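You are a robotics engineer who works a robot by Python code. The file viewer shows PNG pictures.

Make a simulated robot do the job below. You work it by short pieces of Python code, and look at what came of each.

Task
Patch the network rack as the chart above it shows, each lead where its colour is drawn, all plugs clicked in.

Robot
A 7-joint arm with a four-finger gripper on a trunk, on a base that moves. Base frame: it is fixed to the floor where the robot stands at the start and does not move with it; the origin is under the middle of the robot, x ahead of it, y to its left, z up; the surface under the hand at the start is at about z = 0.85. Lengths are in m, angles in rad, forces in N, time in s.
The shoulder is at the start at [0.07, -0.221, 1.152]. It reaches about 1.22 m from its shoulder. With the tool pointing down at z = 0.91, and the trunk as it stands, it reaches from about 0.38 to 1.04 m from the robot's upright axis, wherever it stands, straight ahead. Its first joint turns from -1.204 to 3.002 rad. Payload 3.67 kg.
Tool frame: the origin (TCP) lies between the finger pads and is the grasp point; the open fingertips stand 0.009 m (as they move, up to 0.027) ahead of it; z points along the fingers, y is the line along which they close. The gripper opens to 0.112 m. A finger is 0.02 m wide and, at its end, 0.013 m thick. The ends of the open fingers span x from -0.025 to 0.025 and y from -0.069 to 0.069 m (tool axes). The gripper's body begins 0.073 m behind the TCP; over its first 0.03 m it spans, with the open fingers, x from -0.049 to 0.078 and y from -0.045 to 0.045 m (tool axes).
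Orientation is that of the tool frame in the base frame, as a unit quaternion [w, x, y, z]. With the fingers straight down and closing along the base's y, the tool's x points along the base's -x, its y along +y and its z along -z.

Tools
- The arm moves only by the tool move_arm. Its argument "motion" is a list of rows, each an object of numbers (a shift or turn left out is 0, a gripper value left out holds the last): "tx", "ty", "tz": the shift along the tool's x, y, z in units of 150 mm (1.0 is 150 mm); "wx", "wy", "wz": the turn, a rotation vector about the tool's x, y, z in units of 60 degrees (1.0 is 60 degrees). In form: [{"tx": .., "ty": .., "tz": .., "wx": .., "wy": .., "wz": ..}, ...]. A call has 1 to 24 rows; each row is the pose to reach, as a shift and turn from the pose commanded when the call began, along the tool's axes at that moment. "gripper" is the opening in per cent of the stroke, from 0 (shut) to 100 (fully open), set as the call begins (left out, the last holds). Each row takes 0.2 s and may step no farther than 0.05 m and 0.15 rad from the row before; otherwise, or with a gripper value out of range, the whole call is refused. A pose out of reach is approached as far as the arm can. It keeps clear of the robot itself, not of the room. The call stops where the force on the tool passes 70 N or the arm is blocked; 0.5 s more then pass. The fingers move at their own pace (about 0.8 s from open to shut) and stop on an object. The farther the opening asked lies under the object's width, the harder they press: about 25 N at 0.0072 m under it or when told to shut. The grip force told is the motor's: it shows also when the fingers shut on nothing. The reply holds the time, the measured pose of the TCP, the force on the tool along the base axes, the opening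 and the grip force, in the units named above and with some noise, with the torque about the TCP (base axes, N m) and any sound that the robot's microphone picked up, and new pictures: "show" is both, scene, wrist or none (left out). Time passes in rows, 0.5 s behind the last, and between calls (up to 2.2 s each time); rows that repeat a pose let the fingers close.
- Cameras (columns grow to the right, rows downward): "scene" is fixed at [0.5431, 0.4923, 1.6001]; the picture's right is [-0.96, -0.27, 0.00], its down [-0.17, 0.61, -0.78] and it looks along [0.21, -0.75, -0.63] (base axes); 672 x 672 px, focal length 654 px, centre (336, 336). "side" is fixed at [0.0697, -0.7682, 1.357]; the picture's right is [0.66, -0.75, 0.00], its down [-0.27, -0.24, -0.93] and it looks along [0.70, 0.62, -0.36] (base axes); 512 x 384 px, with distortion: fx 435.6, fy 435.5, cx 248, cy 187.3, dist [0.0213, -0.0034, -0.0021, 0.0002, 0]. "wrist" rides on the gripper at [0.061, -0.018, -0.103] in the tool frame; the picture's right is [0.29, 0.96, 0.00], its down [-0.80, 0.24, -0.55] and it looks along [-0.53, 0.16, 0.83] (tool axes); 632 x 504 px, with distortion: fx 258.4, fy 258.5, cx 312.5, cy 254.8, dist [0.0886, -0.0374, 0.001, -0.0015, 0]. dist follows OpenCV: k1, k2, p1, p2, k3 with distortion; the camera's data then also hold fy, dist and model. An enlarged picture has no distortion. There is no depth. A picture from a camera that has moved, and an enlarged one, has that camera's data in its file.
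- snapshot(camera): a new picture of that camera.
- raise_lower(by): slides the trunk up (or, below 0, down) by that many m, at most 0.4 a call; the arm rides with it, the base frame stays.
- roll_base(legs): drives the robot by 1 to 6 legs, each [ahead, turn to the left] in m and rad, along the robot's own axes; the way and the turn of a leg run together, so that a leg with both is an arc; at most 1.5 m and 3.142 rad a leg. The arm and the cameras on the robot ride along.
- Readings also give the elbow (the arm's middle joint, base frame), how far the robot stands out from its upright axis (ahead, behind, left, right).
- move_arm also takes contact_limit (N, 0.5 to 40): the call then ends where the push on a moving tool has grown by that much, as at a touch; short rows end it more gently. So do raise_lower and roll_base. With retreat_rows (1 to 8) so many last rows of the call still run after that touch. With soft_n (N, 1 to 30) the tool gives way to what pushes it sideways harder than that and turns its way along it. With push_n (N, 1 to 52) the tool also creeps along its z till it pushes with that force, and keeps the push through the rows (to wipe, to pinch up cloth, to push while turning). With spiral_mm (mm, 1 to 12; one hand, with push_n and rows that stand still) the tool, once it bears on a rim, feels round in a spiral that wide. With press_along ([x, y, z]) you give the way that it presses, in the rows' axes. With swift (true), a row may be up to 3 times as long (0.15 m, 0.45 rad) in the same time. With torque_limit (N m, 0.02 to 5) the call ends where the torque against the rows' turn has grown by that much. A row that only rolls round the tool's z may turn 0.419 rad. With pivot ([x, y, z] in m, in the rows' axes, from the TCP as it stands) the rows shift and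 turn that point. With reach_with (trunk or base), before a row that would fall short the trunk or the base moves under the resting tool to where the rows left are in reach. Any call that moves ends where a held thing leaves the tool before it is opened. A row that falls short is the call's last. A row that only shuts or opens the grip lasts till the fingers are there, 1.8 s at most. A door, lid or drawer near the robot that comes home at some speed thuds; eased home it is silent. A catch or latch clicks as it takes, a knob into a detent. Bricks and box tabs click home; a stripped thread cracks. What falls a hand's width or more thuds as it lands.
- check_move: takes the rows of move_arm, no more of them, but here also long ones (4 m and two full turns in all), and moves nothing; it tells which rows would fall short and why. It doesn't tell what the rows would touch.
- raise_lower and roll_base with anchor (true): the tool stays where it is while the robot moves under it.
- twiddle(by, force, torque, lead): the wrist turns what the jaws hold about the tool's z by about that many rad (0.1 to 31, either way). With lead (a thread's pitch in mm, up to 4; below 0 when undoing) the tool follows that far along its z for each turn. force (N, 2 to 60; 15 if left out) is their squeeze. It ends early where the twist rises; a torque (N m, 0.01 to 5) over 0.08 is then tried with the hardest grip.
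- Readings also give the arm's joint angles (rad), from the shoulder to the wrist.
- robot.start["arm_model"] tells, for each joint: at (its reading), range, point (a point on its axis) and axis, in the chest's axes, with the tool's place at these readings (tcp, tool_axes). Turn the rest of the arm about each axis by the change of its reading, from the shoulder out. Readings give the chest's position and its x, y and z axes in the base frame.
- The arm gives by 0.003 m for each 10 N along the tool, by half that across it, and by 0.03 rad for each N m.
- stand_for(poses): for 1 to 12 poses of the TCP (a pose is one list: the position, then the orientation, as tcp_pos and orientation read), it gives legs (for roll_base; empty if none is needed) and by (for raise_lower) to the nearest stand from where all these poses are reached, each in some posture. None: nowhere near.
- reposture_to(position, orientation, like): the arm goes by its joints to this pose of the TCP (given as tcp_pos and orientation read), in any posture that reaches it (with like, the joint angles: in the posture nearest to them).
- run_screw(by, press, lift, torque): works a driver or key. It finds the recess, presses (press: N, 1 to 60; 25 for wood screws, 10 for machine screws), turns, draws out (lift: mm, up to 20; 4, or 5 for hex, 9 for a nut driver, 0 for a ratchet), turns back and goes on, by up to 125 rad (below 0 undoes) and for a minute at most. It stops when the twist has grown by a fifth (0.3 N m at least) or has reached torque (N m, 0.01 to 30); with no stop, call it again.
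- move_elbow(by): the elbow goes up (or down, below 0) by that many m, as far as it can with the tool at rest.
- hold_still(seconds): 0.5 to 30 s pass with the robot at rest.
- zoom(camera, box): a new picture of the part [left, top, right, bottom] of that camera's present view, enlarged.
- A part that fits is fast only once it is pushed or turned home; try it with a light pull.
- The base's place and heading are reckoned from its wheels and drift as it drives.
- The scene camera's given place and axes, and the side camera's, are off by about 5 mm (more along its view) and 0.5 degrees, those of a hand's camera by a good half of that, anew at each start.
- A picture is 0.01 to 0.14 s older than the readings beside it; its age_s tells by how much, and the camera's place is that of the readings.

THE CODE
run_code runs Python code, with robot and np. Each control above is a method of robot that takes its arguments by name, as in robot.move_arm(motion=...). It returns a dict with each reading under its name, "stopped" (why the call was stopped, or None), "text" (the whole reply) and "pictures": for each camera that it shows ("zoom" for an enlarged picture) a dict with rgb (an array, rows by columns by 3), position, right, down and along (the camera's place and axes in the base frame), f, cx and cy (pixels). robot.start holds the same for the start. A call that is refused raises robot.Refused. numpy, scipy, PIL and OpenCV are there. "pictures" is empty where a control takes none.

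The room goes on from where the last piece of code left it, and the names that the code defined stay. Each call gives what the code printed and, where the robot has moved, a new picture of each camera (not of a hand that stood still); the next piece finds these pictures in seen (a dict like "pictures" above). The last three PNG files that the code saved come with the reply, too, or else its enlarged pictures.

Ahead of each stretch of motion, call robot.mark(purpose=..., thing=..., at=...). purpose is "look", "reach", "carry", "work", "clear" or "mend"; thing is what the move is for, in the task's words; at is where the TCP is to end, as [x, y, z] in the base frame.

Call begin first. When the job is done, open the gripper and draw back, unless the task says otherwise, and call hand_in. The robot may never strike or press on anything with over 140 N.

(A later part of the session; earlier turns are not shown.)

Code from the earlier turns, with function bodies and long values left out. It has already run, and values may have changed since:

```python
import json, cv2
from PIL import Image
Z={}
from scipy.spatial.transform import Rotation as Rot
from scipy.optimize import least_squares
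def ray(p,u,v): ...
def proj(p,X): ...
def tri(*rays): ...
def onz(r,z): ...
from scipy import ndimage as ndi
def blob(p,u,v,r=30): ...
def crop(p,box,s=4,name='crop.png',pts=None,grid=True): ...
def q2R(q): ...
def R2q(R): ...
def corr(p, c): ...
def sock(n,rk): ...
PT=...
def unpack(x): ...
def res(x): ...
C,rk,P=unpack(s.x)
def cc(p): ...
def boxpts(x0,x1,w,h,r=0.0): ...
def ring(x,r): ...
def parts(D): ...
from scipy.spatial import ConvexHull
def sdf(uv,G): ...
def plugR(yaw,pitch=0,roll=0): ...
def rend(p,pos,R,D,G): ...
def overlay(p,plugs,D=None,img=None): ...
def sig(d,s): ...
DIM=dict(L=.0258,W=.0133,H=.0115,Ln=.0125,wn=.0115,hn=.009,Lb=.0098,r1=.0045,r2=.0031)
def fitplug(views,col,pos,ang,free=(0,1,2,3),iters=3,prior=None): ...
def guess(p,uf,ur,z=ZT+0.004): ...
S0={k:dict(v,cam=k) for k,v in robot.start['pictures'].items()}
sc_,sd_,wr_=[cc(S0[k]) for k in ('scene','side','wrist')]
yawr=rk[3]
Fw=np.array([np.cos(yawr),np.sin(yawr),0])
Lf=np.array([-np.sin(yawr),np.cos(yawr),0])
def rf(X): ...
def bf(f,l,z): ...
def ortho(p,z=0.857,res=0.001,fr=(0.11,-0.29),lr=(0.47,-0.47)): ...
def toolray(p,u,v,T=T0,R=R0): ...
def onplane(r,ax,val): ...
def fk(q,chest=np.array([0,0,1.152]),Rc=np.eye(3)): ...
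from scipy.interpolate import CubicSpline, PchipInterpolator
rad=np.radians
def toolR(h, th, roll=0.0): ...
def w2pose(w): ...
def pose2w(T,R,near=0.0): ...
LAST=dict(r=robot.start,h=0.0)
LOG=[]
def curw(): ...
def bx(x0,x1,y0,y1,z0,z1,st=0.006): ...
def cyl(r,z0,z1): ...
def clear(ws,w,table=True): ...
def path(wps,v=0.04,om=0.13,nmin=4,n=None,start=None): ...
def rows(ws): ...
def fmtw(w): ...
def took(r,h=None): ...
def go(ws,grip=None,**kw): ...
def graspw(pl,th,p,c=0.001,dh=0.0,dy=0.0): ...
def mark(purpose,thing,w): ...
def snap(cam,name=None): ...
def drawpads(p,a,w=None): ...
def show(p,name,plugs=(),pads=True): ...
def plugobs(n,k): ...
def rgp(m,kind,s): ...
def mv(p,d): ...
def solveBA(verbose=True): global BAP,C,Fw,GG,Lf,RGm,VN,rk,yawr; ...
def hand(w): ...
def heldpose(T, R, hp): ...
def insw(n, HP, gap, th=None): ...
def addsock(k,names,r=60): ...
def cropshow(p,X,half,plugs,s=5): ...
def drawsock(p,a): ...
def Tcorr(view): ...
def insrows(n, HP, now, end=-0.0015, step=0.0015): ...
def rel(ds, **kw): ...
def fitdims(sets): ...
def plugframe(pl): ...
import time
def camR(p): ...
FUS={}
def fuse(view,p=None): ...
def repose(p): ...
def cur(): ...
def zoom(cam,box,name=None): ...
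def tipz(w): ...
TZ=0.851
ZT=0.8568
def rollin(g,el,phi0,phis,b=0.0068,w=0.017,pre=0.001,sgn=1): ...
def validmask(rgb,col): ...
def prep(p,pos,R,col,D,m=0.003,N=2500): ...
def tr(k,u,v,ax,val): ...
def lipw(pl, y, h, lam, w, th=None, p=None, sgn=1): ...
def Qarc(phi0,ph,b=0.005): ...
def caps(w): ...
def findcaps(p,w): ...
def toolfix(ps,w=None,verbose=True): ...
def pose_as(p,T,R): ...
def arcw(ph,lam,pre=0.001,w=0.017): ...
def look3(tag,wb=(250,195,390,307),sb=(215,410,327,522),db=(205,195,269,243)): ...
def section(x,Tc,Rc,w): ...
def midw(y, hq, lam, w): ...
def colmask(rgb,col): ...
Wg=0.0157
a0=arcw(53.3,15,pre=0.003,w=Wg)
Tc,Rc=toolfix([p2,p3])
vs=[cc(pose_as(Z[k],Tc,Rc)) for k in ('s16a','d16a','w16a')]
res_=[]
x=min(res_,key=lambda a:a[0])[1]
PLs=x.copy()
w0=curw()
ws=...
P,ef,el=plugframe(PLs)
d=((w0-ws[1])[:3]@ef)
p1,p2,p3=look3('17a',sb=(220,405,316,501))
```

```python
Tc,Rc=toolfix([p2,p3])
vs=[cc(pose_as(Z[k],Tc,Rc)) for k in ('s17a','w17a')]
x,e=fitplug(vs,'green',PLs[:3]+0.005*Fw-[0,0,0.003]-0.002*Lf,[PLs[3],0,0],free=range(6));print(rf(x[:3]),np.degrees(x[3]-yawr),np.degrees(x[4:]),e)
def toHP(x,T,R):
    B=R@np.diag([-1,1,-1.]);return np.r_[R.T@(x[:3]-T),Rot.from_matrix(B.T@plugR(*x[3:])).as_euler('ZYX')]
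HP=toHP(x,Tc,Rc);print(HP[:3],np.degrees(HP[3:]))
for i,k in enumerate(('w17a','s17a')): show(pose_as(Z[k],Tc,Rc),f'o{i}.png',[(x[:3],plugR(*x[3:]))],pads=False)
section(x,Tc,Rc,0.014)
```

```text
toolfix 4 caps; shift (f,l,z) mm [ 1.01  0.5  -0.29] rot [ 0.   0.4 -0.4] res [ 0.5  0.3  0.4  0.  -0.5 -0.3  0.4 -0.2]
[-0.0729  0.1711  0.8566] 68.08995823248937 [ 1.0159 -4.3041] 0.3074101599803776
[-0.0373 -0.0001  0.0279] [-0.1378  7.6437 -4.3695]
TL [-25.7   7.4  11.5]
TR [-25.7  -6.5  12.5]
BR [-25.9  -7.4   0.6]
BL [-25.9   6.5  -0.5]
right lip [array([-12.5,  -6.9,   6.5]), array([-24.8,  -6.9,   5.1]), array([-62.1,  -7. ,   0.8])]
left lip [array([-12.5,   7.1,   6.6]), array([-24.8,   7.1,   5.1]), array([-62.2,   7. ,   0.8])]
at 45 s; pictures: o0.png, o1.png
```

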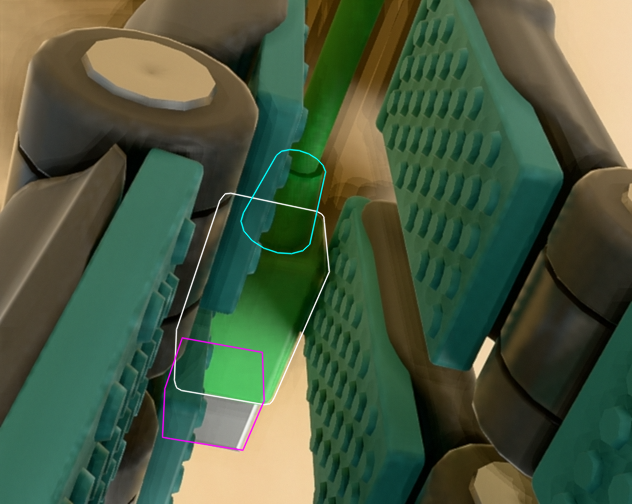

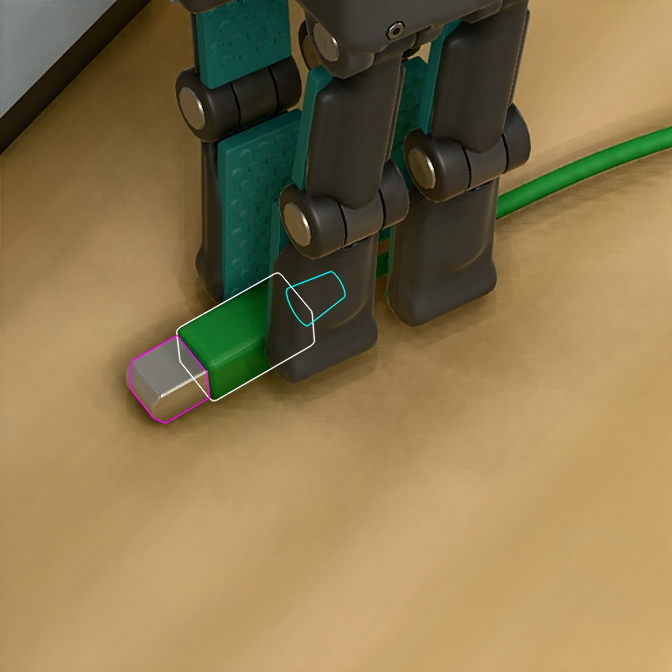

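```python
FUS[len(LOG)]=(Tc,Rc,True)
HP=np.array([-0.0373,0.0,0.0279,0,rad(7.3),rad(-2)])
pre=insw('NET3',HP,0.0125+0.008);print(fmtw(pre))
w0=curw()
ws=np.r_[[w0+[0,0,0.0005,0,0,0]],path([w0+[-0.001,-0.004,0.018,rad(-2),0,0],[-0.092,0.085,0.915,rad(36),pre[4],pre[5]],[-0.08,0.036,0.919,rad(5),pre[4],pre[5]],pre],v=0.025,om=0.12)]
print(len(ws),clear(ws,0.014),clear([insw('NET3',HP,0.0004)],0.014))
mark('carry','green lead, second plug to NET 3',insw('NET3',HP,0))
r=go(ws,grip=0.0)
def lookins(tag,n):
    X=sock(n,rk)-Fw*0.02+[0,0,0.025]
    u,v=proj(sc_,X)[0];a=zoom('scene',[u-56,v-56,u+56,v+56],'s'+tag)
    u,v=proj(sd_,X)[0];b=zoom('side',[u-43,v-32,u+43,v+32],'d'+tag)
    c=zoom('wrist',[245,230,365,326],'w'+tag)
    return c,a,b
p1,p2,p3=lookins('18a','NET3')
```

```text
f -0.0610 l 0.0292 z 0.9184 h 0.00 th 7.30 roll 2.00
15 {'rack': (0.0231, 'box', 14), 'back': (0.1161, 'box', 14), 'left': (0.2725, 'box', 0), 'right': (0.4065, 'wrist', 14), 'table': (0.0005, 'fingers', 0)} {'rack': (0.003, 'box', 0), 'back': (0.096, 'box', 0), 'left': (0.3652, 'wrist', 0), 'right': (0.4065, 'wrist', 0), 'table': (0.0375, 'fingers', 0)}
t 48.5 f -0.0621 l 0.0295 z 0.9168 h -0.02 th 7.62 roll 1.73 | F(f,l,z) [ 1.2  0.2 -0.5] | open 0.0143 grip 24.5 | stopped None
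  q [2.363, -0.079, -0.052, 1.716, 0.169, -0.518, 0.154] torque [0.0, 0.03, 0.0]
  > joints allow a turn about the tool's z of: [1.396, -4.189]
at 48 s; pictures: scene, wrist, side, 139_zoom.png, 140_zoom.png, 141_zoom.png
```

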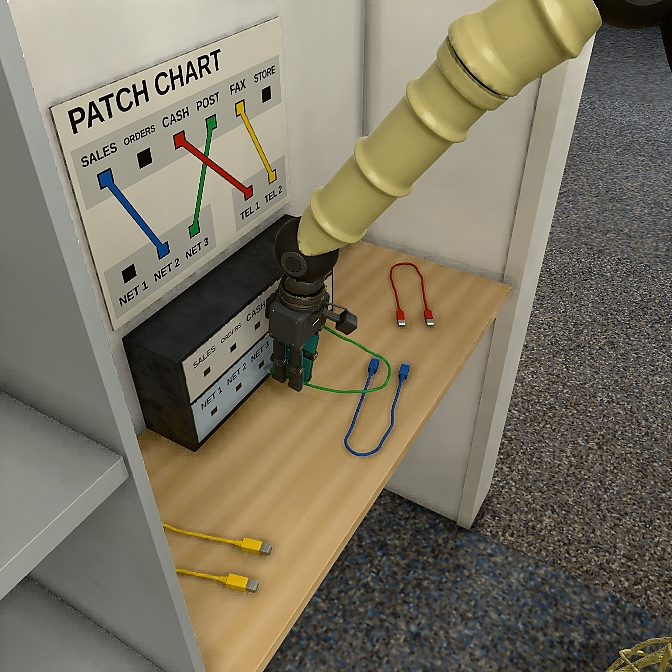

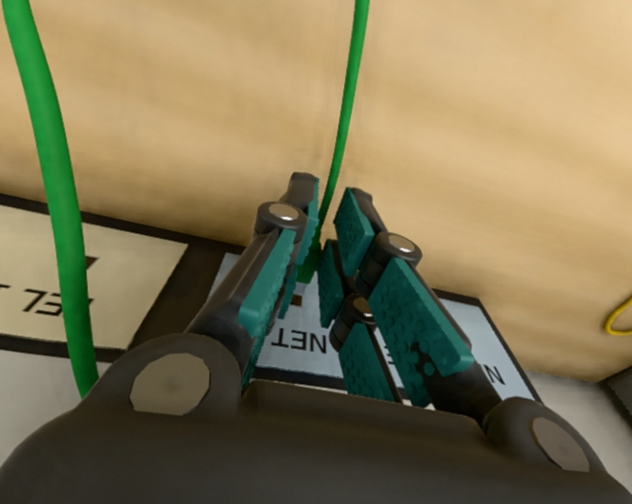

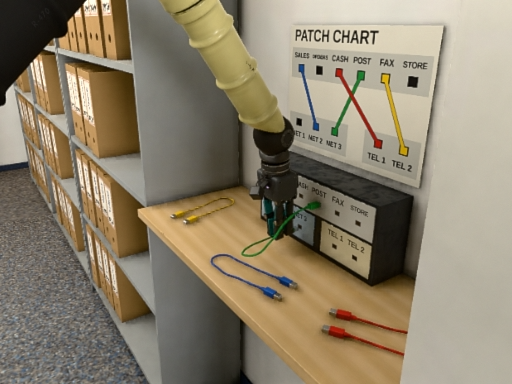

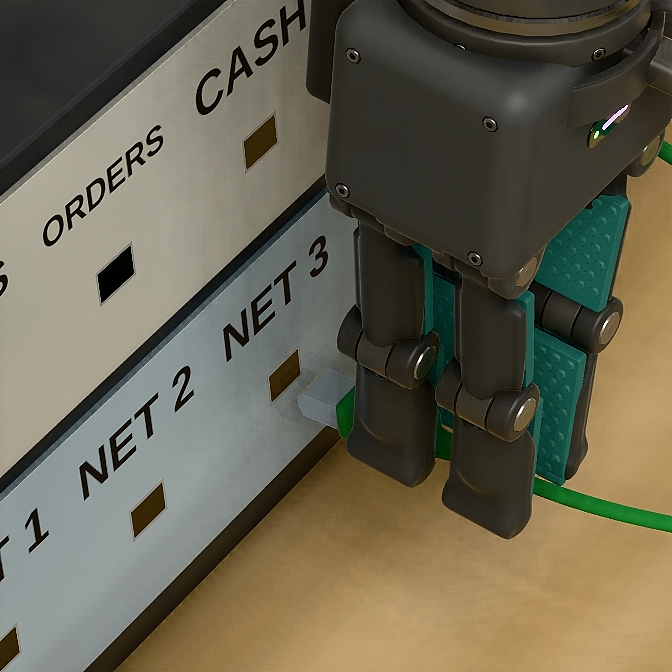

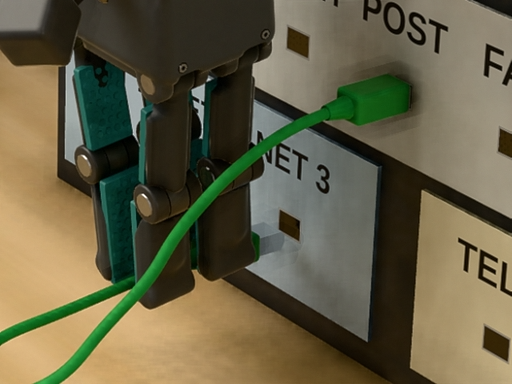

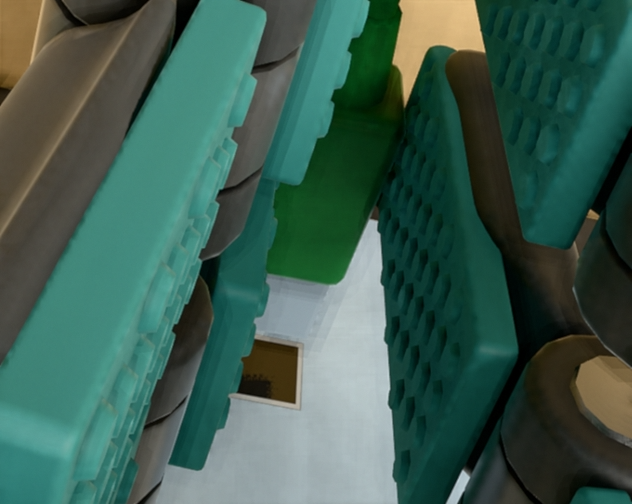

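```python
def checkins(n,HP,ps,col,fit=(0,1,2,4,5)):
    p1,p2,p3=ps
    Tc,Rc=toolfix([p2,p3])
    pos,Rp=heldpose(Tc,Rc,HP);x0=np.r_[pos,Rot.from_matrix(Rp).as_euler('ZYX')]
    qs=[pose_as(p,Tc,Rc) for p in ps]
    tip=rf(pos+Rp[:,0]*DIM['Ln'])-rf(sock(n,rk));print('nose tip from socket (f,l,z) mm',np.round(tip*1e3,1),'angles',np.round(np.degrees(x0[3:]-[yawr,0,0]),1))
    X=pos+Fw*0.008
    ims=[cropshow(qs[1],X,64,[(pos,Rp)],4),cropshow(qs[2],X,43,[(pos,Rp)],6)[:512,:1024],cropshow(qs[0],X,128,[(pos,Rp)],2)]
    ims=[cv2.resize(a,(900,450),interpolation=cv2.INTER_AREA) for a in ims]
    Image.fromarray(np.vstack(ims)).save('o0.png')
    return Tc,Rc
Tc,Rc=checkins('NET3',HP,(p1,p2,p3),'green')
```

```text
toolfix 1 caps; shift (f,l,z) mm [ 0.43 -0.08  0.48] rot [0.  0.2 0.1] res [-0.1  0.1]
nose tip from socket (f,l,z) mm [-8.5  0.1 -0.9] angles [-0.  -0.3 -0.3]
at 48 s; pictures: o0.png
```

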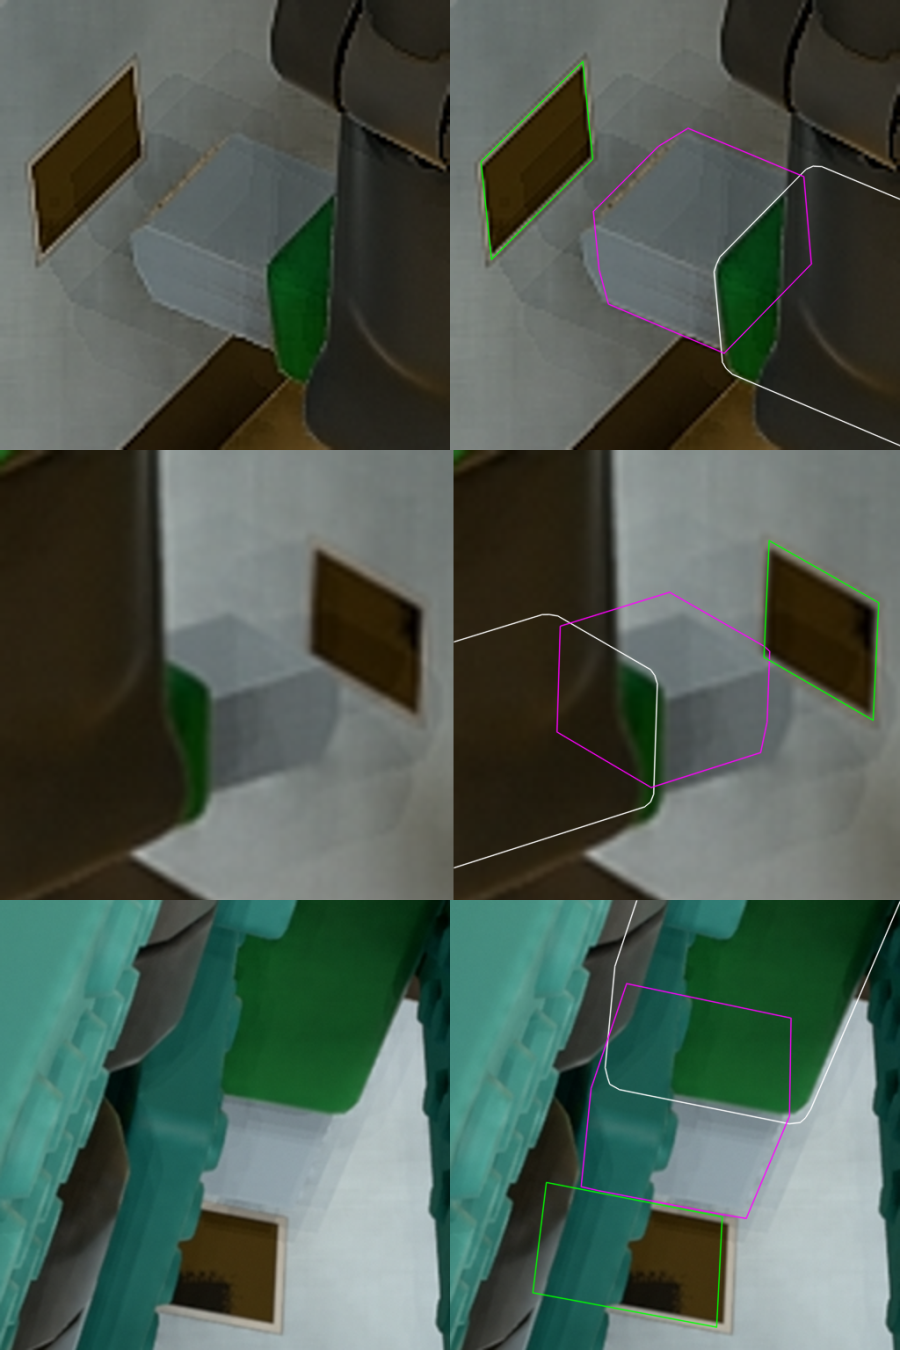

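```python
def sockshift(q,n):
    # image shift that lays the modelled socket outline on the dark patch (edges that are visible)
    X=sock(n,rk);hw,hh=0.0063,0.00475;Zu=np.array([0,0,1.])
    t=np.linspace(-.8,.8,9)[:,None];e=0.00035
    I=[];Oo=[]
    for a,b,ha,hb in((Lf,Zu,hw,hh),(-Lf,Zu,hw,hh),(Zu,Lf,hh,hw),(-Zu,Lf,hh,hw)):
        I.append(X+a*(ha-e)+b*hb*t);Oo.append(X+a*(ha+e)+b*hb*t)
    I=proj(q,np.concatenate(I));Oo=proj(q,np.concatenate(Oo))
    px=q['f']/np.linalg.norm(q['position']-X)*0.001
    g=q['rgb'].astype(float);br=g.min(2);brown=(g[...,0]>g[...,2]*1.3)|(g.max(2)<35)
    d=np.arange(-2*px,2*px,0.3);D=np.stack(np.meshgrid(d,d),-1).reshape(-1,1,2)
    sm=lambda im,P:ndi.map_coordinates(im,[(P+D)[...,1],(P+D)[...,0]],order=1)
    sc=(np.clip(sm(br,Oo)-sm(br,I),0,80)*sm(brown.astype(float),I)).mean(1)
    k=sc>=0.97*sc.max();return D[k,0].mean(0),sc.max(),px
def fitheld(n,HP,ps,col,Tc,Rc,sig_=(0.0015,0.0008,0.0015,rad(0.7),rad(2.5),rad(2))):
    qs=[]
    for p in ps:
        q=cc(pose_as(p,Tc,Rc));d,sc,px=sockshift(q,n)
        print(p['cam'],'socket shift mm',np.round(d/px,2),'score',round(sc,1))
        if sc>8: q=dict(q,cx=q['cx']+d[0],cy=q['cy']+d[1])
        qs.append(q)
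    hp=np.array(HP,float);sg=np.array(sig_)
    for it in range(3):
        pos,Rp=heldpose(Tc,Rc,hp);pre=[prep(q,pos,Rp,col,DIM,m=0.003,N=6000) for q in qs]
        def f(y):
            pos,Rp=heldpose(Tc,Rc,HP+y*sg);r=[y]
            for q,(G,M,s_) in zip(qs,pre):
                if len(G): r.append((sig(rend(q,pos,Rp,DIM,G)[0],s_*(2 if it==0 else 1))-M)*0.5)
            return np.concatenate(r)
        s=least_squares(f,(hp-HP)/sg,loss='soft_l1',f_scale=0.3,max_nfev=20);hp=HP+s.x*sg
    pos,Rp=heldpose(Tc,Rc,hp);ang=Rot.from_matrix(Rp).as_euler('ZYX')-[yawr,0,0]
    print('HP',hp[:3],np.degrees(hp[3:]),'| nose tip from socket mm',np.round((rf(pos+Rp[:,0]*DIM['Ln'])-rf(sock(n,rk)))*1e3,1),'angles',np.round(np.degrees(ang),1))
    X=pos+Fw*0.008;ims=[]
    for q,half,s in zip((qs[1],qs[2],qs[0]),(64,43,128),(4,6,2)):
        u,v=proj(q,X)[0];b=[int(u-half),int(v-half),int(u+half),int(v+half)]
        im=np.array(Image.fromarray(q['rgb']).crop(b).resize((2*half*s,2*half*s),Image.BICUBIC))
        q2=dict(q,rgb=im,f=q['f']*s,cx=(q['cx']-b[0]+.5)*s-.5,cy=(q['cy']-b[1]+.5)*s-.5)
        ims.append(cv2.resize(drawsock(q2,overlay(q2,[(pos,Rp)])),(480,480),interpolation=cv2.INTER_AREA))
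    Image.fromarray(np.hstack(ims)).save('o0.png')
    return hp
DIM.update(W=.0136,H=.0116,L=.026,Ln=.013)
hp=fitheld('NET3',HP,(p1,p2,p3),'green',Tc,Rc)
```

```text
wrist socket shift mm [0.76 0.19] score 37.8
scene socket shift mm [-0. -0.] score 66.8
side socket shift mm [-0.09  0.1 ] score 54.4
HP [-0.0388 -0.0004  0.0304] [  0.0683  10.5756 -32.8139] | nose tip from socket mm [-6.3 -0.2 -3.9] angles [  0.1   3.  -31.1]
at 48 s; pictures: o0.png
```

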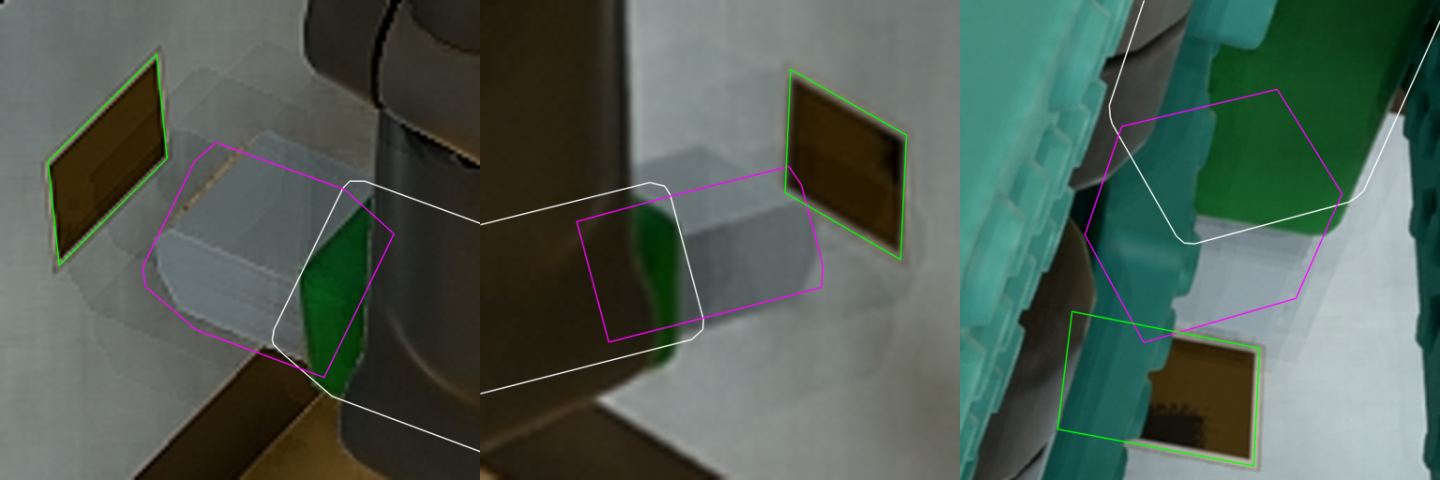

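```python
def fingerhulls(w,s):
    t=0.0262;ky=w/2+0.0132;kz=-0.0782+np.sqrt(0.0555**2-(ky-0.028)**2);out=[]
    a=np.linspace(0,2*np.pi,12,endpoint=False)
    for x0,x1 in((0.0045,0.0255),(-0.0255,-0.0045)):
        sec=[(w/2-0.0003,t),(w/2+0.010,t),(w/2+0.0145,t-0.005),(w/2+0.0145,t-0.009),(ky+0.004,kz+0.008),(w/2+0.001,kz+0.003)]
        out.append(np.array([[x,s*y,z] for x in(x0,x1) for y,z in sec]))
        sec=[(ky+0.0085*np.cos(u),kz+0.0085*np.sin(u)) for u in a]+[(ky-0.0115,kz-0.006),(0.0165,-0.068),(0.036,-0.078)]
        out.append(np.array([[x,s*y,z] for x in(x0-0.0005,x1+0.0005) for y,z in sec]))
    return out
def geomvalid(q,T,R,w):
    s=np.sign((q['position']-T)@R[:,1]);m=np.zeros(q['rgb'].shape[:2],np.uint8)
    for h in fingerhulls(w,s):
        uv=proj(q,h@R.T+T);cv2.fillConvexPoly(m,np.round(uv[ConvexHull(uv).vertices]).astype(np.int32),1)
    return ~ndi.binary_dilation(m>0,iterations=2)
def fitheld(n,HP,ps,col,Tc,Rc,sig_=(0.0015,0.0008,0.0015,rad(0.5),rad(2),rad(1))):
    qs=[]
    for p in ps:
        q=cc(pose_as(p,Tc,Rc));q['valid']=geomvalid(q,Tc,Rc,0.014);d,sc,px=sockshift(q,n)
        print(p['cam'],'socket shift mm',np.round(d/px,2),'score',round(sc,1),end='; ')
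        q['d']=d if sc>8 else np.zeros(2)
        qs.append(q)
    hp=np.array(HP,float);sg=np.array(sig_)
    # the wrist camera is rigid with the hand: its socket shift tells the hand's place; the room cameras' shift is their own error
    q=qs[0];X=sock(n,rk);dep=(X-q['position'])@q['along'];sh=(q['right']*q['d'][0]+q['down']*q['d'][1])/q['f']*dep
    Tc=Tc-Lf*(sh@Lf)
    qs[0]=dict(cc(pose_as(ps[0],Tc,Rc)),valid=qs[0]['valid'])
    for q in qs[1:]: q['cx']=q['cx']+q['d'][0];q['cy']=q['cy']+q['d'][1]
    for it in range(3):
        pos,Rp=heldpose(Tc,Rc,hp);pre=[prep(q,pos,Rp,col,DIM,m=0.003,N=6000) for q in qs]
        def f(y):
            pos,Rp=heldpose(Tc,Rc,HP+y*sg);r=[y*2]
            for q,(G,M,s_) in zip(qs,pre):
                if len(G): r.append((sig(rend(q,pos,Rp,DIM,G)[0],s_*(2 if it==0 else 1))-M))
            return np.concatenate(r)
        s=least_squares(f,(hp-HP)/sg,max_nfev=20);hp=HP+s.x*sg
    pos,Rp=heldpose(Tc,Rc,hp);ang=Rot.from_matrix(Rp).as_euler('ZYX')-[yawr,0,0]
    print('\nHP',hp[:3],np.degrees(hp[3:]),'| nose tip from socket mm',np.round((rf(pos+Rp[:,0]*DIM['Ln'])-rf(sock(n,rk)))*1e3,1),'angles',np.round(np.degrees(ang),1))
    X=pos+Fw*0.006;ims=[]
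    for q,half,s in zip((qs[1],qs[2],qs[0]),(64,48,150),(4,6,2)):
        u,v=proj(q,X)[0];b=[int(u-half),int(v-half),int(u+half),int(v+half)]
        im=np.array(Image.fromarray(q['rgb']).crop(b).resize((2*half*s,2*half*s),Image.BICUBIC))
        q2=dict(q,rgb=im,f=q['f']*s,cx=(q['cx']-b[0]+.5)*s-.5,cy=(q['cy']-b[1]+.5)*s-.5)
        ims.append(cv2.resize(drawsock(q2,overlay(q2,[(pos,Rp)])),(480,480),interpolation=cv2.INTER_AREA))
    Image.fromarray(np.hstack(ims)).save('o0.png')
    return hp,Tc,Rc
hp,Tc2,Rc2=fitheld('NET3',HP,(p1,p2,p3),'green',Tc,Rc)
```

```text
wrist socket shift mm [0.76 0.19] score 37.8; scene socket shift mm [-0. -0.] score 66.8; side socket shift mm [-0.09  0.1 ] score 54.4; 
HP [-0.0376 -0.0001  0.0288] [ 0.1514  8.0459 -2.6201] | nose tip from socket mm [-7.6 -0.6 -1.9] angles [ 0.1  0.4 -0.9]
at 48 s; pictures: o0.png
```

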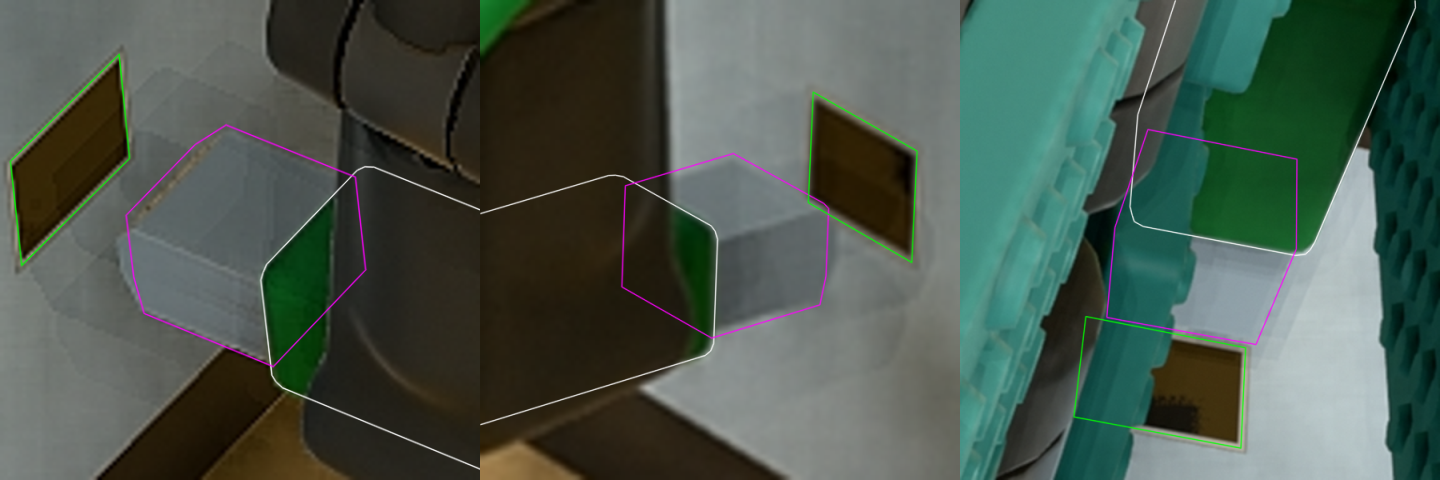

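```python
def insert(n,hp,Tc,Rc,thing,dz=0.0,dl=0.0):
    FUS[len(LOG)]=(Tc,Rc,True)
    mark('work',thing+' into '+n,insw(n,hp,0))
    g0=insw(n,hp,0.0)[0]-curw()[0]
    gaps=([0.0195] if g0>0.0225 else [])+[0.0175,0.0155,0.0138,0.0122,0.0106,0.009,0.0072]
    ws=np.array([insw(n,hp,g)+[0,dl,dz,0,0,0] for g in gaps])
    r=go(ws,contact_limit=6)
    F=np.array(r['ft_force'])
    if r['stopped'] or F@Fw<-4.5: print('did not enter freely');return False
    r=rel([(d,0,0) for d in (0.002,0.004,0.006,0.0078,0.0094,0.0108,0.012)],contact_limit=22)
    return 'snap' in r['text'] or 'click' in r['text']
HP=hp
ok=insert('NET3',hp,Tc2,Rc2,'green plug',dz=0.0002);print(ok)
p1,p2,p3=lookins('19a','NET3')
```

```text
t 50.2 f -0.0501 l 0.0303 z 0.9175 h -0.20 th 7.52 roll 2.77 | F(f,l,z) [-4.4 -1.2 -0.8] | open 0.0143 grip 25.0 | stopped None
  q [2.351, -0.061, -0.049, 1.686, 0.171, -0.532, 0.148] torque [0.02, 0.13, -0.06]
  > joints allow a turn about the tool's z of: [1.571, -4.014]
t 51.8 f -0.0406 l 0.0296 z 0.9182 h -0.23 th 7.33 roll 2.96 | F(f,l,z) [-10.9  -1.4   0.9] | open 0.0143 grip 24.2 | stopped None
  q [2.337, -0.054, -0.051, 1.658, 0.169, -0.55, 0.147] torque [0.07, 0.21, -0.05]
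  > joints allow a turn about the tool's z of: [1.571, -4.014]
  > heard: snap
True
at 52 s; pictures: scene, wrist, side, 145_zoom.png, 146_zoom.png, 147_zoom.png
```

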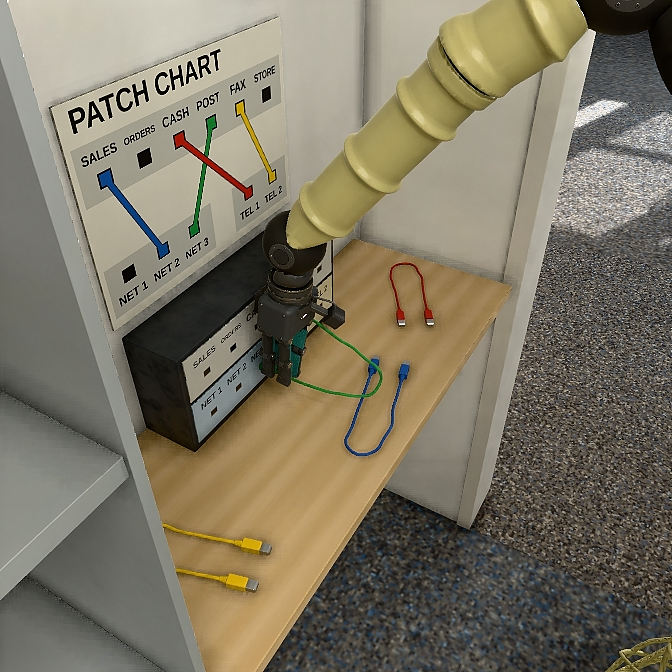

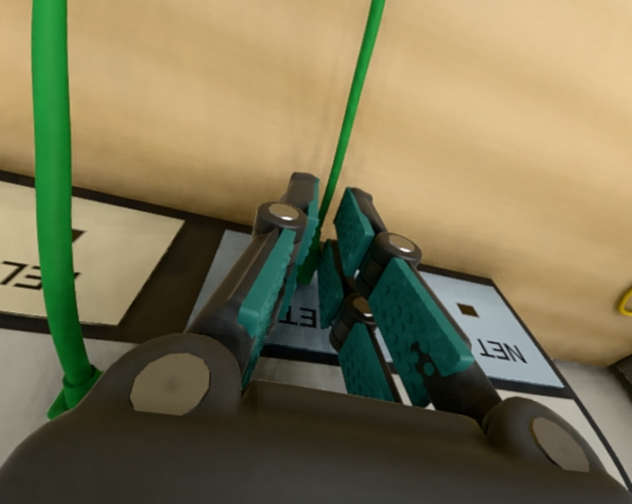

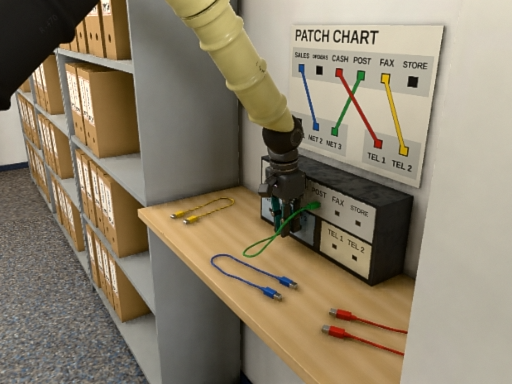

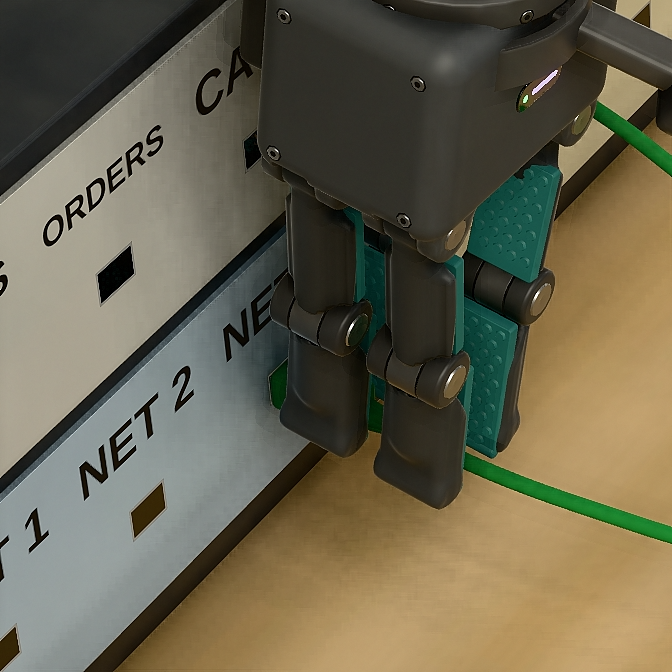

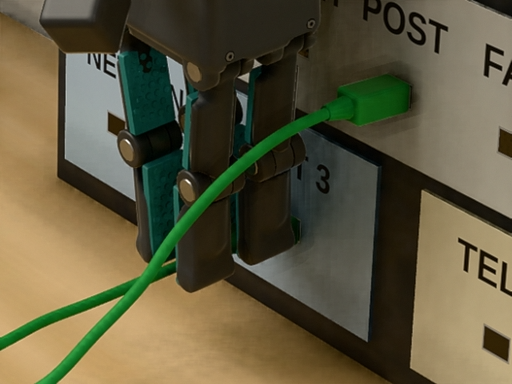

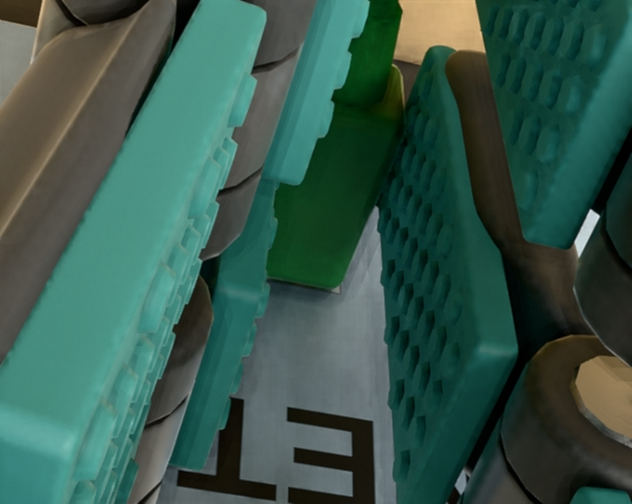

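```python
def pull(thing):
    F=np.array(LAST['r']['ft_force'])@Fw;d=(4.0-F)*0.00042
    mark('work','light pull on '+thing,curw());f0=curw()[0]
    r=rel([(-d*k,0,0) for k in (0.35,0.7,0.9,1.0)])
    print('pull %.1f N, hand moved %.1f mm'%(np.array(r['ft_force'])@Fw,(curw()[0]-f0)*1e3))
pull('green plug in NET 3')
p1=zoom('scene',[270,290,430,470],'s20');p2=zoom('side',[200,190,340,310],'d20')
```

```text
t 52.7 f -0.0406 l 0.0300 z 0.9174 h -0.26 th 7.89 roll 2.94 | F(f,l,z) [ 3.6 -0.8  0.3] | open 0.0139 grip 24.7 | stopped None
  q [2.342, -0.056, -0.051, 1.667, 0.169, -0.534, 0.147] torque [0.03, -0.06, -0.01]
  > joints allow a turn about the tool's z of: [1.571, -4.014]
pull 3.6 N, hand moved 0.2 mm
at 53 s; pictures: scene, wrist, side, 150_zoom.png, 151_zoom.png
```

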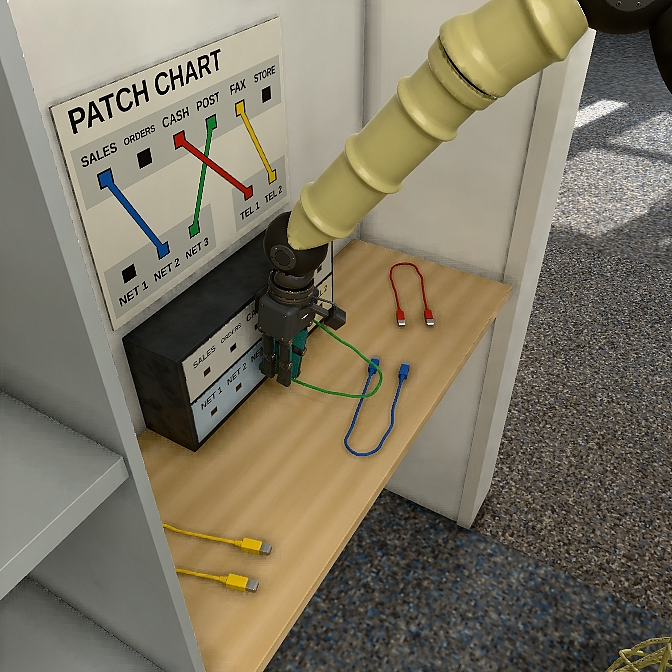

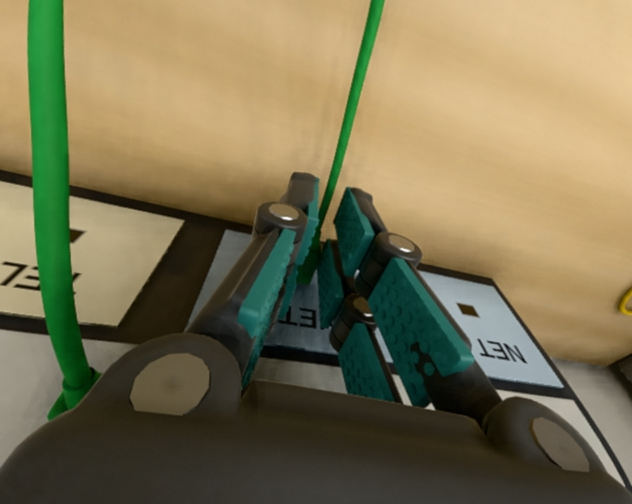

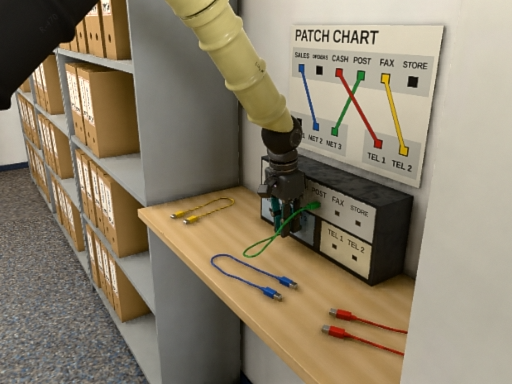

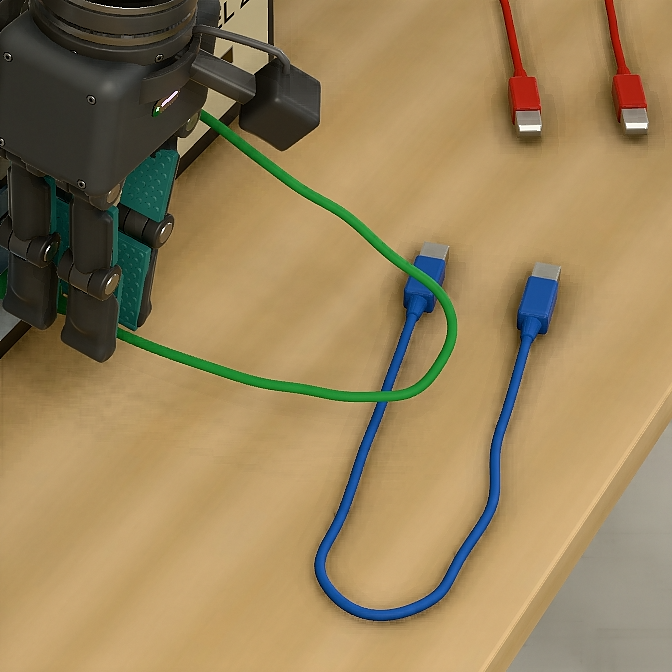

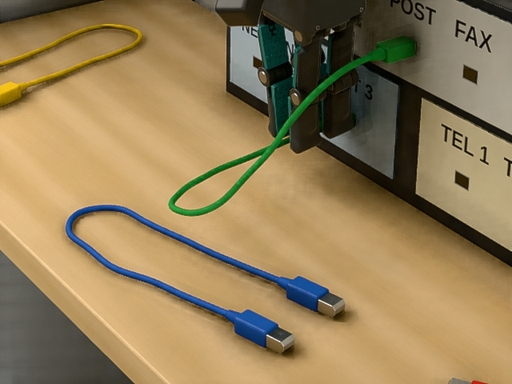

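```python
def resample(P,N):
    P=np.array(P,float);s=np.r_[0,np.cumsum(np.linalg.norm(np.diff(P,axis=0),axis=1))]
    sp=CubicSpline(s,P);Q=sp(np.linspace(0,s[-1],500));s=np.r_[0,np.cumsum(np.linalg.norm(np.diff(Q,axis=0),axis=1))]
    return np.stack([np.interp(np.linspace(0,s[-1],N+1),s,Q[:,i]) for i in range(P.shape[1])],1),s[-1]
def rfv(X): d=np.atleast_2d(X)-np.r_[rk[:2],0];return np.stack([d@Fw,d@Lf,d[:,2]],1)
def bfv(X): X=np.atleast_2d(X);return np.r_[rk[:2],0]+X[:,:1]*Fw+X[:,1:2]*Lf+X[:,2:]*np.array([0,0,1.])
sc_,sd_=cc(S0['scene']),cc(S0['side'])
# where each lead lay at the start (plug poses from the adjusted cameras)
P0={}
for n,h in dict(rA=107.0,rB=107.0,bA=-90.6,bB=-90.5,gA=26.3,gB=26.3,yA=-178.7,yB=-178.7).items():
    c=BAP['c_'+n].copy()
    if n[0]=='y': c=onz(ray(cc(Z['s_gy']),*PT['c_'+n][0][1:]),ZT)
    c[2]=ZT;P0[n]=np.r_[c+plugR(rad(h))[:,0]*DIM['L']/2,rad(h),0,0]
def bootend(pl,d=0.0358): return rf(pl[:3]-plugR(*pl[3:])[:,0]*d)
def flat(p,pts): return [rf(onz(ray(p,*u),0.8535)) for u in pts]
TRACE=dict(
 b=flat(cc(Z['s20']),[(403,345),(385,402),(365,455),(342,515),(322,555),(323,585),(345,607),(380,615),(415,609),(442,590),(460,555),(488,515),(496,470),(502,425),(517,375)]),
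 r=flat(sc_,[(397,296),(393,283),(390.5,273),(393,266),(402,263.5),(412,264.5),(418,270),(421.5,281),(424,293)]),
 g=[np.r_[0.11-v/1e3,0.47-u/1e3,0.8535] for u,v in [(265,155),(285,180),(315,205),(335,240),(328,260),(305,267),(280,255),(250,215),(222,180)]],
 y=flat(cc(Z['d_gy']),[(215,179),(255,163),(295,145),(330,131),(344,118),(335,107),(305,101),(275,104),(235,119),(195,137),(150,155)]))
NS=18;REST={}
for c in 'brgy':
    P=[bootend(P0[c+'A'],0.026),bootend(P0[c+'A'])]+TRACE[c]+[bootend(P0[c+'B']),bootend(P0[c+'B'],0.026)]
    REST[c],L=resample(P,NS);print(c,round(L,3))
class Rod:
    def __init__(s,c,first,par):
        P=REST[c] if first=='A' else REST[c][::-1];s.par=par
        s.l=np.linalg.norm(np.diff(P,axis=0),axis=1);d=np.diff(P,axis=0)
        h1=P0[c+first][3]-yawr+np.pi;h2=P0[c+('B' if first=='A' else 'A')][3]-yawr
        a=np.unwrap(np.r_[h1,np.arctan2(d[:,1],d[:,0]),h2]);s.rest=Rot.from_euler('z',np.diff(a)[:,None]).as_matrix()
        s.n=len(s.rest);s.q=np.zeros((s.n,3));s.l=np.r_[s.l,0.026]
        s.kk=np.tile([par['kt'],1,1],(s.n,1))*par['EI']/s.l[:-1].mean();s.kk[0]*=2;s.kk[-1]*=2
        s.cor=np.array([[x,y,z] for x in(0,.026) for y in(-.007,.007) for z in(-.006,.006)]+[[.038,y,z] for y in(-.0057,.0057) for z in(-.004,.004)])
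        s.prev=None;s.lam=None;s.obst=[]
    def base(s,w):   # w: held plug's front face (f,l,z), heading
        s.R0=Rot.from_euler('z',w[3]+np.pi).as_matrix();s.x0=np.array(w[:3])+s.R0[:,0]*0.026
    def fwd(s,q):
        J=Rot.from_rotvec(q).as_matrix();R=s.R0;x=s.x0;Rs=[];X=[];A=[]
        for i in range(s.n):
            X.append(x);R=R@s.rest[i];A.append(R);R=R@J[i];Rs.append(R);x=x+R[:,0]*s.l[i]
        X=np.array(X);pts=np.r_[X[1:],X[-1]+s.cor@R.T,[X[-1]+R[:,0]*0.018]]
        return X,np.array(Rs),np.array(A),pts
    def terms(s,q,jac=True):
        X,Rs,A,pts=s.fwd(q);n=s.n;par=s.par;m=len(pts)
        W=np.zeros(m);W[:n-1]=s.l[:-1];W[-1]=par['Wp']
        rad_=np.zeros(m);rad_[:n-1]=0.002;K=300.
        g=np.zeros((m,3));H=np.zeros((m,3,3));E=0.5*(s.kk*q*q).sum()+(W*pts[:,2]).sum();g[:,2]+=W
        on=(pts[:,0]>-0.262);pen=np.minimum(0,pts[:,2]-rad_-TZ)*on*(pts[:,2]>TZ-0.012);pen[-1]=0
        E+=0.5*K*(pen**2).sum();g[:,2]+=K*pen;H[:,2,2]+=K*(pen<0);lam=-K*pen
        ins=(np.abs(pts[:,1])<0.2)&(pts[:,2]<1.03)&(pts[:,0]+rad_>0)&(0.2-np.abs(pts[:,1])>pts[:,0]);pen=(pts[:,0]+rad_)*ins
        E+=0.5*K*(pen**2).sum();g[:,0]+=K*pen;H[:,0,0]+=K*ins
        pen=np.maximum(0,np.abs(pts[:,1])-0.447)*np.sign(pts[:,1]);E+=0.5*K*(pen**2).sum();g[:,1]+=K*pen;H[:,1,1]+=K*(pen!=0)
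        if s.prev is not None:
            u=(pts-s.prev)[:,:2];r=np.sqrt((u*u).sum(1)+1e-8);c=par['mu']*s.lam
            E+=(c*r).sum();g[:,:2]+=(c/r)[:,None]*u;H[:,0,0]+=c/r;H[:,1,1]+=c/r
        if getattr(s,'pin',None) is not None:
            idx=np.arange(n-1,n+7);u=pts[idx]-s.pin;E+=0.5*K*(u*u).sum();g[idx]+=K*u;H[idx]+=K*np.eye(3)
        if not jac: return E
        th=np.linalg.norm(q,axis=1)[:,None,None]+1e-9;S=np.zeros((n,3,3));S[:,0,1],S[:,0,2],S[:,1,2]=-q[:,2],q[:,1],-q[:,0];S-=S.transpose(0,2,1)
        Jl=np.eye(3)+(1-np.cos(th))/th**2*S+(th-np.sin(th))/th**3*S@S;ax=(A@Jl).transpose(0,2,1)
        own=np.r_[np.arange(n-1),np.full(m-n+1,n-1)];D=(pts[:,None]-X[None])*(np.arange(n)[None]<=own[:,None])[...,None]
        Jp=np.cross(ax[None],D[:,:,None]).reshape(m,3*n,3)
        G=(s.kk*q).ravel()+np.einsum('mjk,mk->j',Jp,g);HH=np.diag(s.kk.ravel())+np.einsum('mik,mjk->ij',Jp@H,Jp,optimize=True)
        return E,G,HH,lam,pts
    def solve(s,it=25):
        for k in range(it):
            E,G,H,lam,pts=s.terms(s.q);d=-np.linalg.solve(H,G).reshape(-1,3);a=min(1,0.25/(np.abs(d).max()+1e-9))
            while a>1e-4 and s.terms(s.q+a*d,False)>E: a*=0.5
            s.q=s.q+a*d
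            if np.abs(a*d).max()<2e-5: break
        _,_,_,lam,pts=s.terms(s.q);return lam,pts
    def step(s,w,it=12):
        s.base(w)
        for k in range(2):
            lam,pts=s.solve(it)
            if s.lam is not None: s.lam=0.5*(s.lam+lam)
        s.prev=pts;s.lam=lam
    def plug(s):
        X,Rs,A,pts=s.fwd(s.q);R=Rs[-1];return np.r_[X[-1]+R[:,0]*0.026,Rot.from_matrix(R).as_euler('ZYX')]
    def nodes(s): return s.fwd(s.q)[0]
def pw(pl): return np.r_[rf(pl[:3]),pl[3]-yawr]
def sockw(n): return np.r_[rf(sock(n,rk)),0]
def loop(c,first,n1,n2,par):
    r=Rod(c,first,par);r.base(sockw(n1));s2=sockw(n2)[:3]-[0.026,0,0]
    a=r.fwd(r.q)[3][r.n-1:r.n+7];b=s2+r.cor[:8]
    for t in np.linspace(0.1,1,10): r.pin=a+(b-a)*t+np.array([0,0,0.06*np.sin(np.pi*t)]);r.solve(15)
    r.solve(60);return r
dts={}
for k in ('s20','d20'):
    dts[k]=ndi.distance_transform_edt(colmask(Z[k]['rgb'],'green')<0.5)
for EI in (0.0006,0.001,0.0015,0.0025,0.004):
    r=loop('g','A','POST','NET3',dict(EI=EI,kt=0.8,Wp=0.2,mu=0.5));X=r.nodes()
    e=[np.mean(ndi.map_coordinates(dts[k],proj(cc(Z[k]),bfv(X[3:-4]))[:,::-1].T,order=1,mode='nearest')) for k in dts]
    print(EI,X[np.argmin(X[:,0])],np.round(e,1))
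print('apex seen',[rf(tri(ray(cc(Z['s20']),*a),ray(cc(Z['d20']),*b))[0]) for a,b in [((452,335),(185,211)),((420,390),(171,203))]])
```

```text
b 0.388
r 0.375
g 0.381
y 0.377
0.0006 [-0.1639 -0.0407  0.8529] [11.2 38. ]
0.001 [-0.1742 -0.0336  0.8674] [ 2.4 22.6]
0.0015 [-0.1848 -0.0418  0.8917] [4.7 8.1]
0.0025 [-0.1931 -0.0288  0.9101] [11.7  4.3]
0.004 [-0.1964 -0.0199  0.9222] [16.8 11.5]
apex seen [array([-0.1867, -0.0288,  0.9015]), array([-0.1838, -0.0034,  0.8927])]
at 53 s; pictures: none, as the robot has not moved
```

```python
def dense(W,step=0.012):
    W=np.array(W,float);s=np.r_[0,np.cumsum(np.sqrt((np.diff(W[:,:3],axis=0)**2).sum(1)+(0.12*np.diff(W[:,3]))**2))]
    return PchipInterpolator(s,W,axis=0)(np.linspace(0,s[-1],int(s[-1]/step)+2))
def sim(c,first,W,par,log=None):
    r=Rod(c,first,par);w0=pw(P0[c+first])
    if len(W): w0[3]+=2*np.pi*np.round((W[0][3]-w0[3])/(2*np.pi))
    r.base(w0);r.solve(5);r.step(w0);out=[]
    for w in dense([w0]+list(W)):
        r.step(w);out.append((w,r.nodes(),r.plug()))
    return r,out
def tcp2plug(w,p=0.03,dz=0.0207): return [w[0]+p*np.cos(w[3]),w[1]+p*np.sin(w[3]),w[2]-dz,w[3]]
Wg_=[tcp2plug(w) for w in ([-0.021,0.246,0.89,rad(34)],[-0.06,0.23,0.925,rad(28)],[-0.10,0.14,0.965,rad(12)],[-0.085,0.01,0.994,0],[-0.05,-0.03,0.9963,0],[-0.03,-0.03,0.9963,0])]
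def fp(p): return 'f %.3f l %.3f z %.3f h %.0f pitch %.0f roll %.0f'%(*p[:3],*np.degrees(p[3:]))
print('seen: f -0.089 l 0.187 z .860 h 72 roll -60; bend',rf(tri(ray(sc_,358,413),ray(sd_,249,263))[0]))
t0=time.time()
for Wp,kt,mu in [(0.1,.8,.5),(0.25,.8,.5),(0.25,.8,1.0),(0.1,.8,1.0),(0.25,.4,.5),(0.5,.8,.5)]:
    r,out=sim('g','A',Wg_,dict(EI=0.0018,kt=kt,Wp=Wp,mu=mu));X=r.nodes()
    print(Wp,kt,mu,fp(r.plug()),X[9],round(time.time()-t0,1))
```

```text
seen: f -0.089 l 0.187 z .860 h 72 roll -60; bend [-0.1639  0.0086  0.855 ]
0.1 0.8 0.5 f -0.070 l 0.010 z 0.696 h 19 pitch 64 roll -57 [-0.1735 -0.0418  0.8699] 1.7
0.25 0.8 0.5 f -0.092 l -0.005 z 0.659 h 26 pitch 77 roll -68 [-0.1587 -0.0501  0.8528] 4.1
0.25 0.8 1.0 f -0.090 l -0.004 z 0.659 h 22 pitch 77 roll -67 [-0.1597 -0.0448  0.8529] 6.9
0.1 0.8 1.0 f -0.075 l 0.157 z 0.860 h 64 pitch -0 roll -44 [-0.1663 -0.0317  0.8642] 8.2
0.25 0.4 0.5 f -0.086 l -0.023 z 0.657 h -12 pitch 79 roll -50 [-0.1578 -0.0271  0.8529] 10.4
0.5 0.8 0.5 f -0.094 l -0.017 z 0.630 h 41 pitch 84 roll -80 [-0.1325 -0.0594  0.8332] 12.8
at 53 s; pictures: none, as the robot has not moved
```

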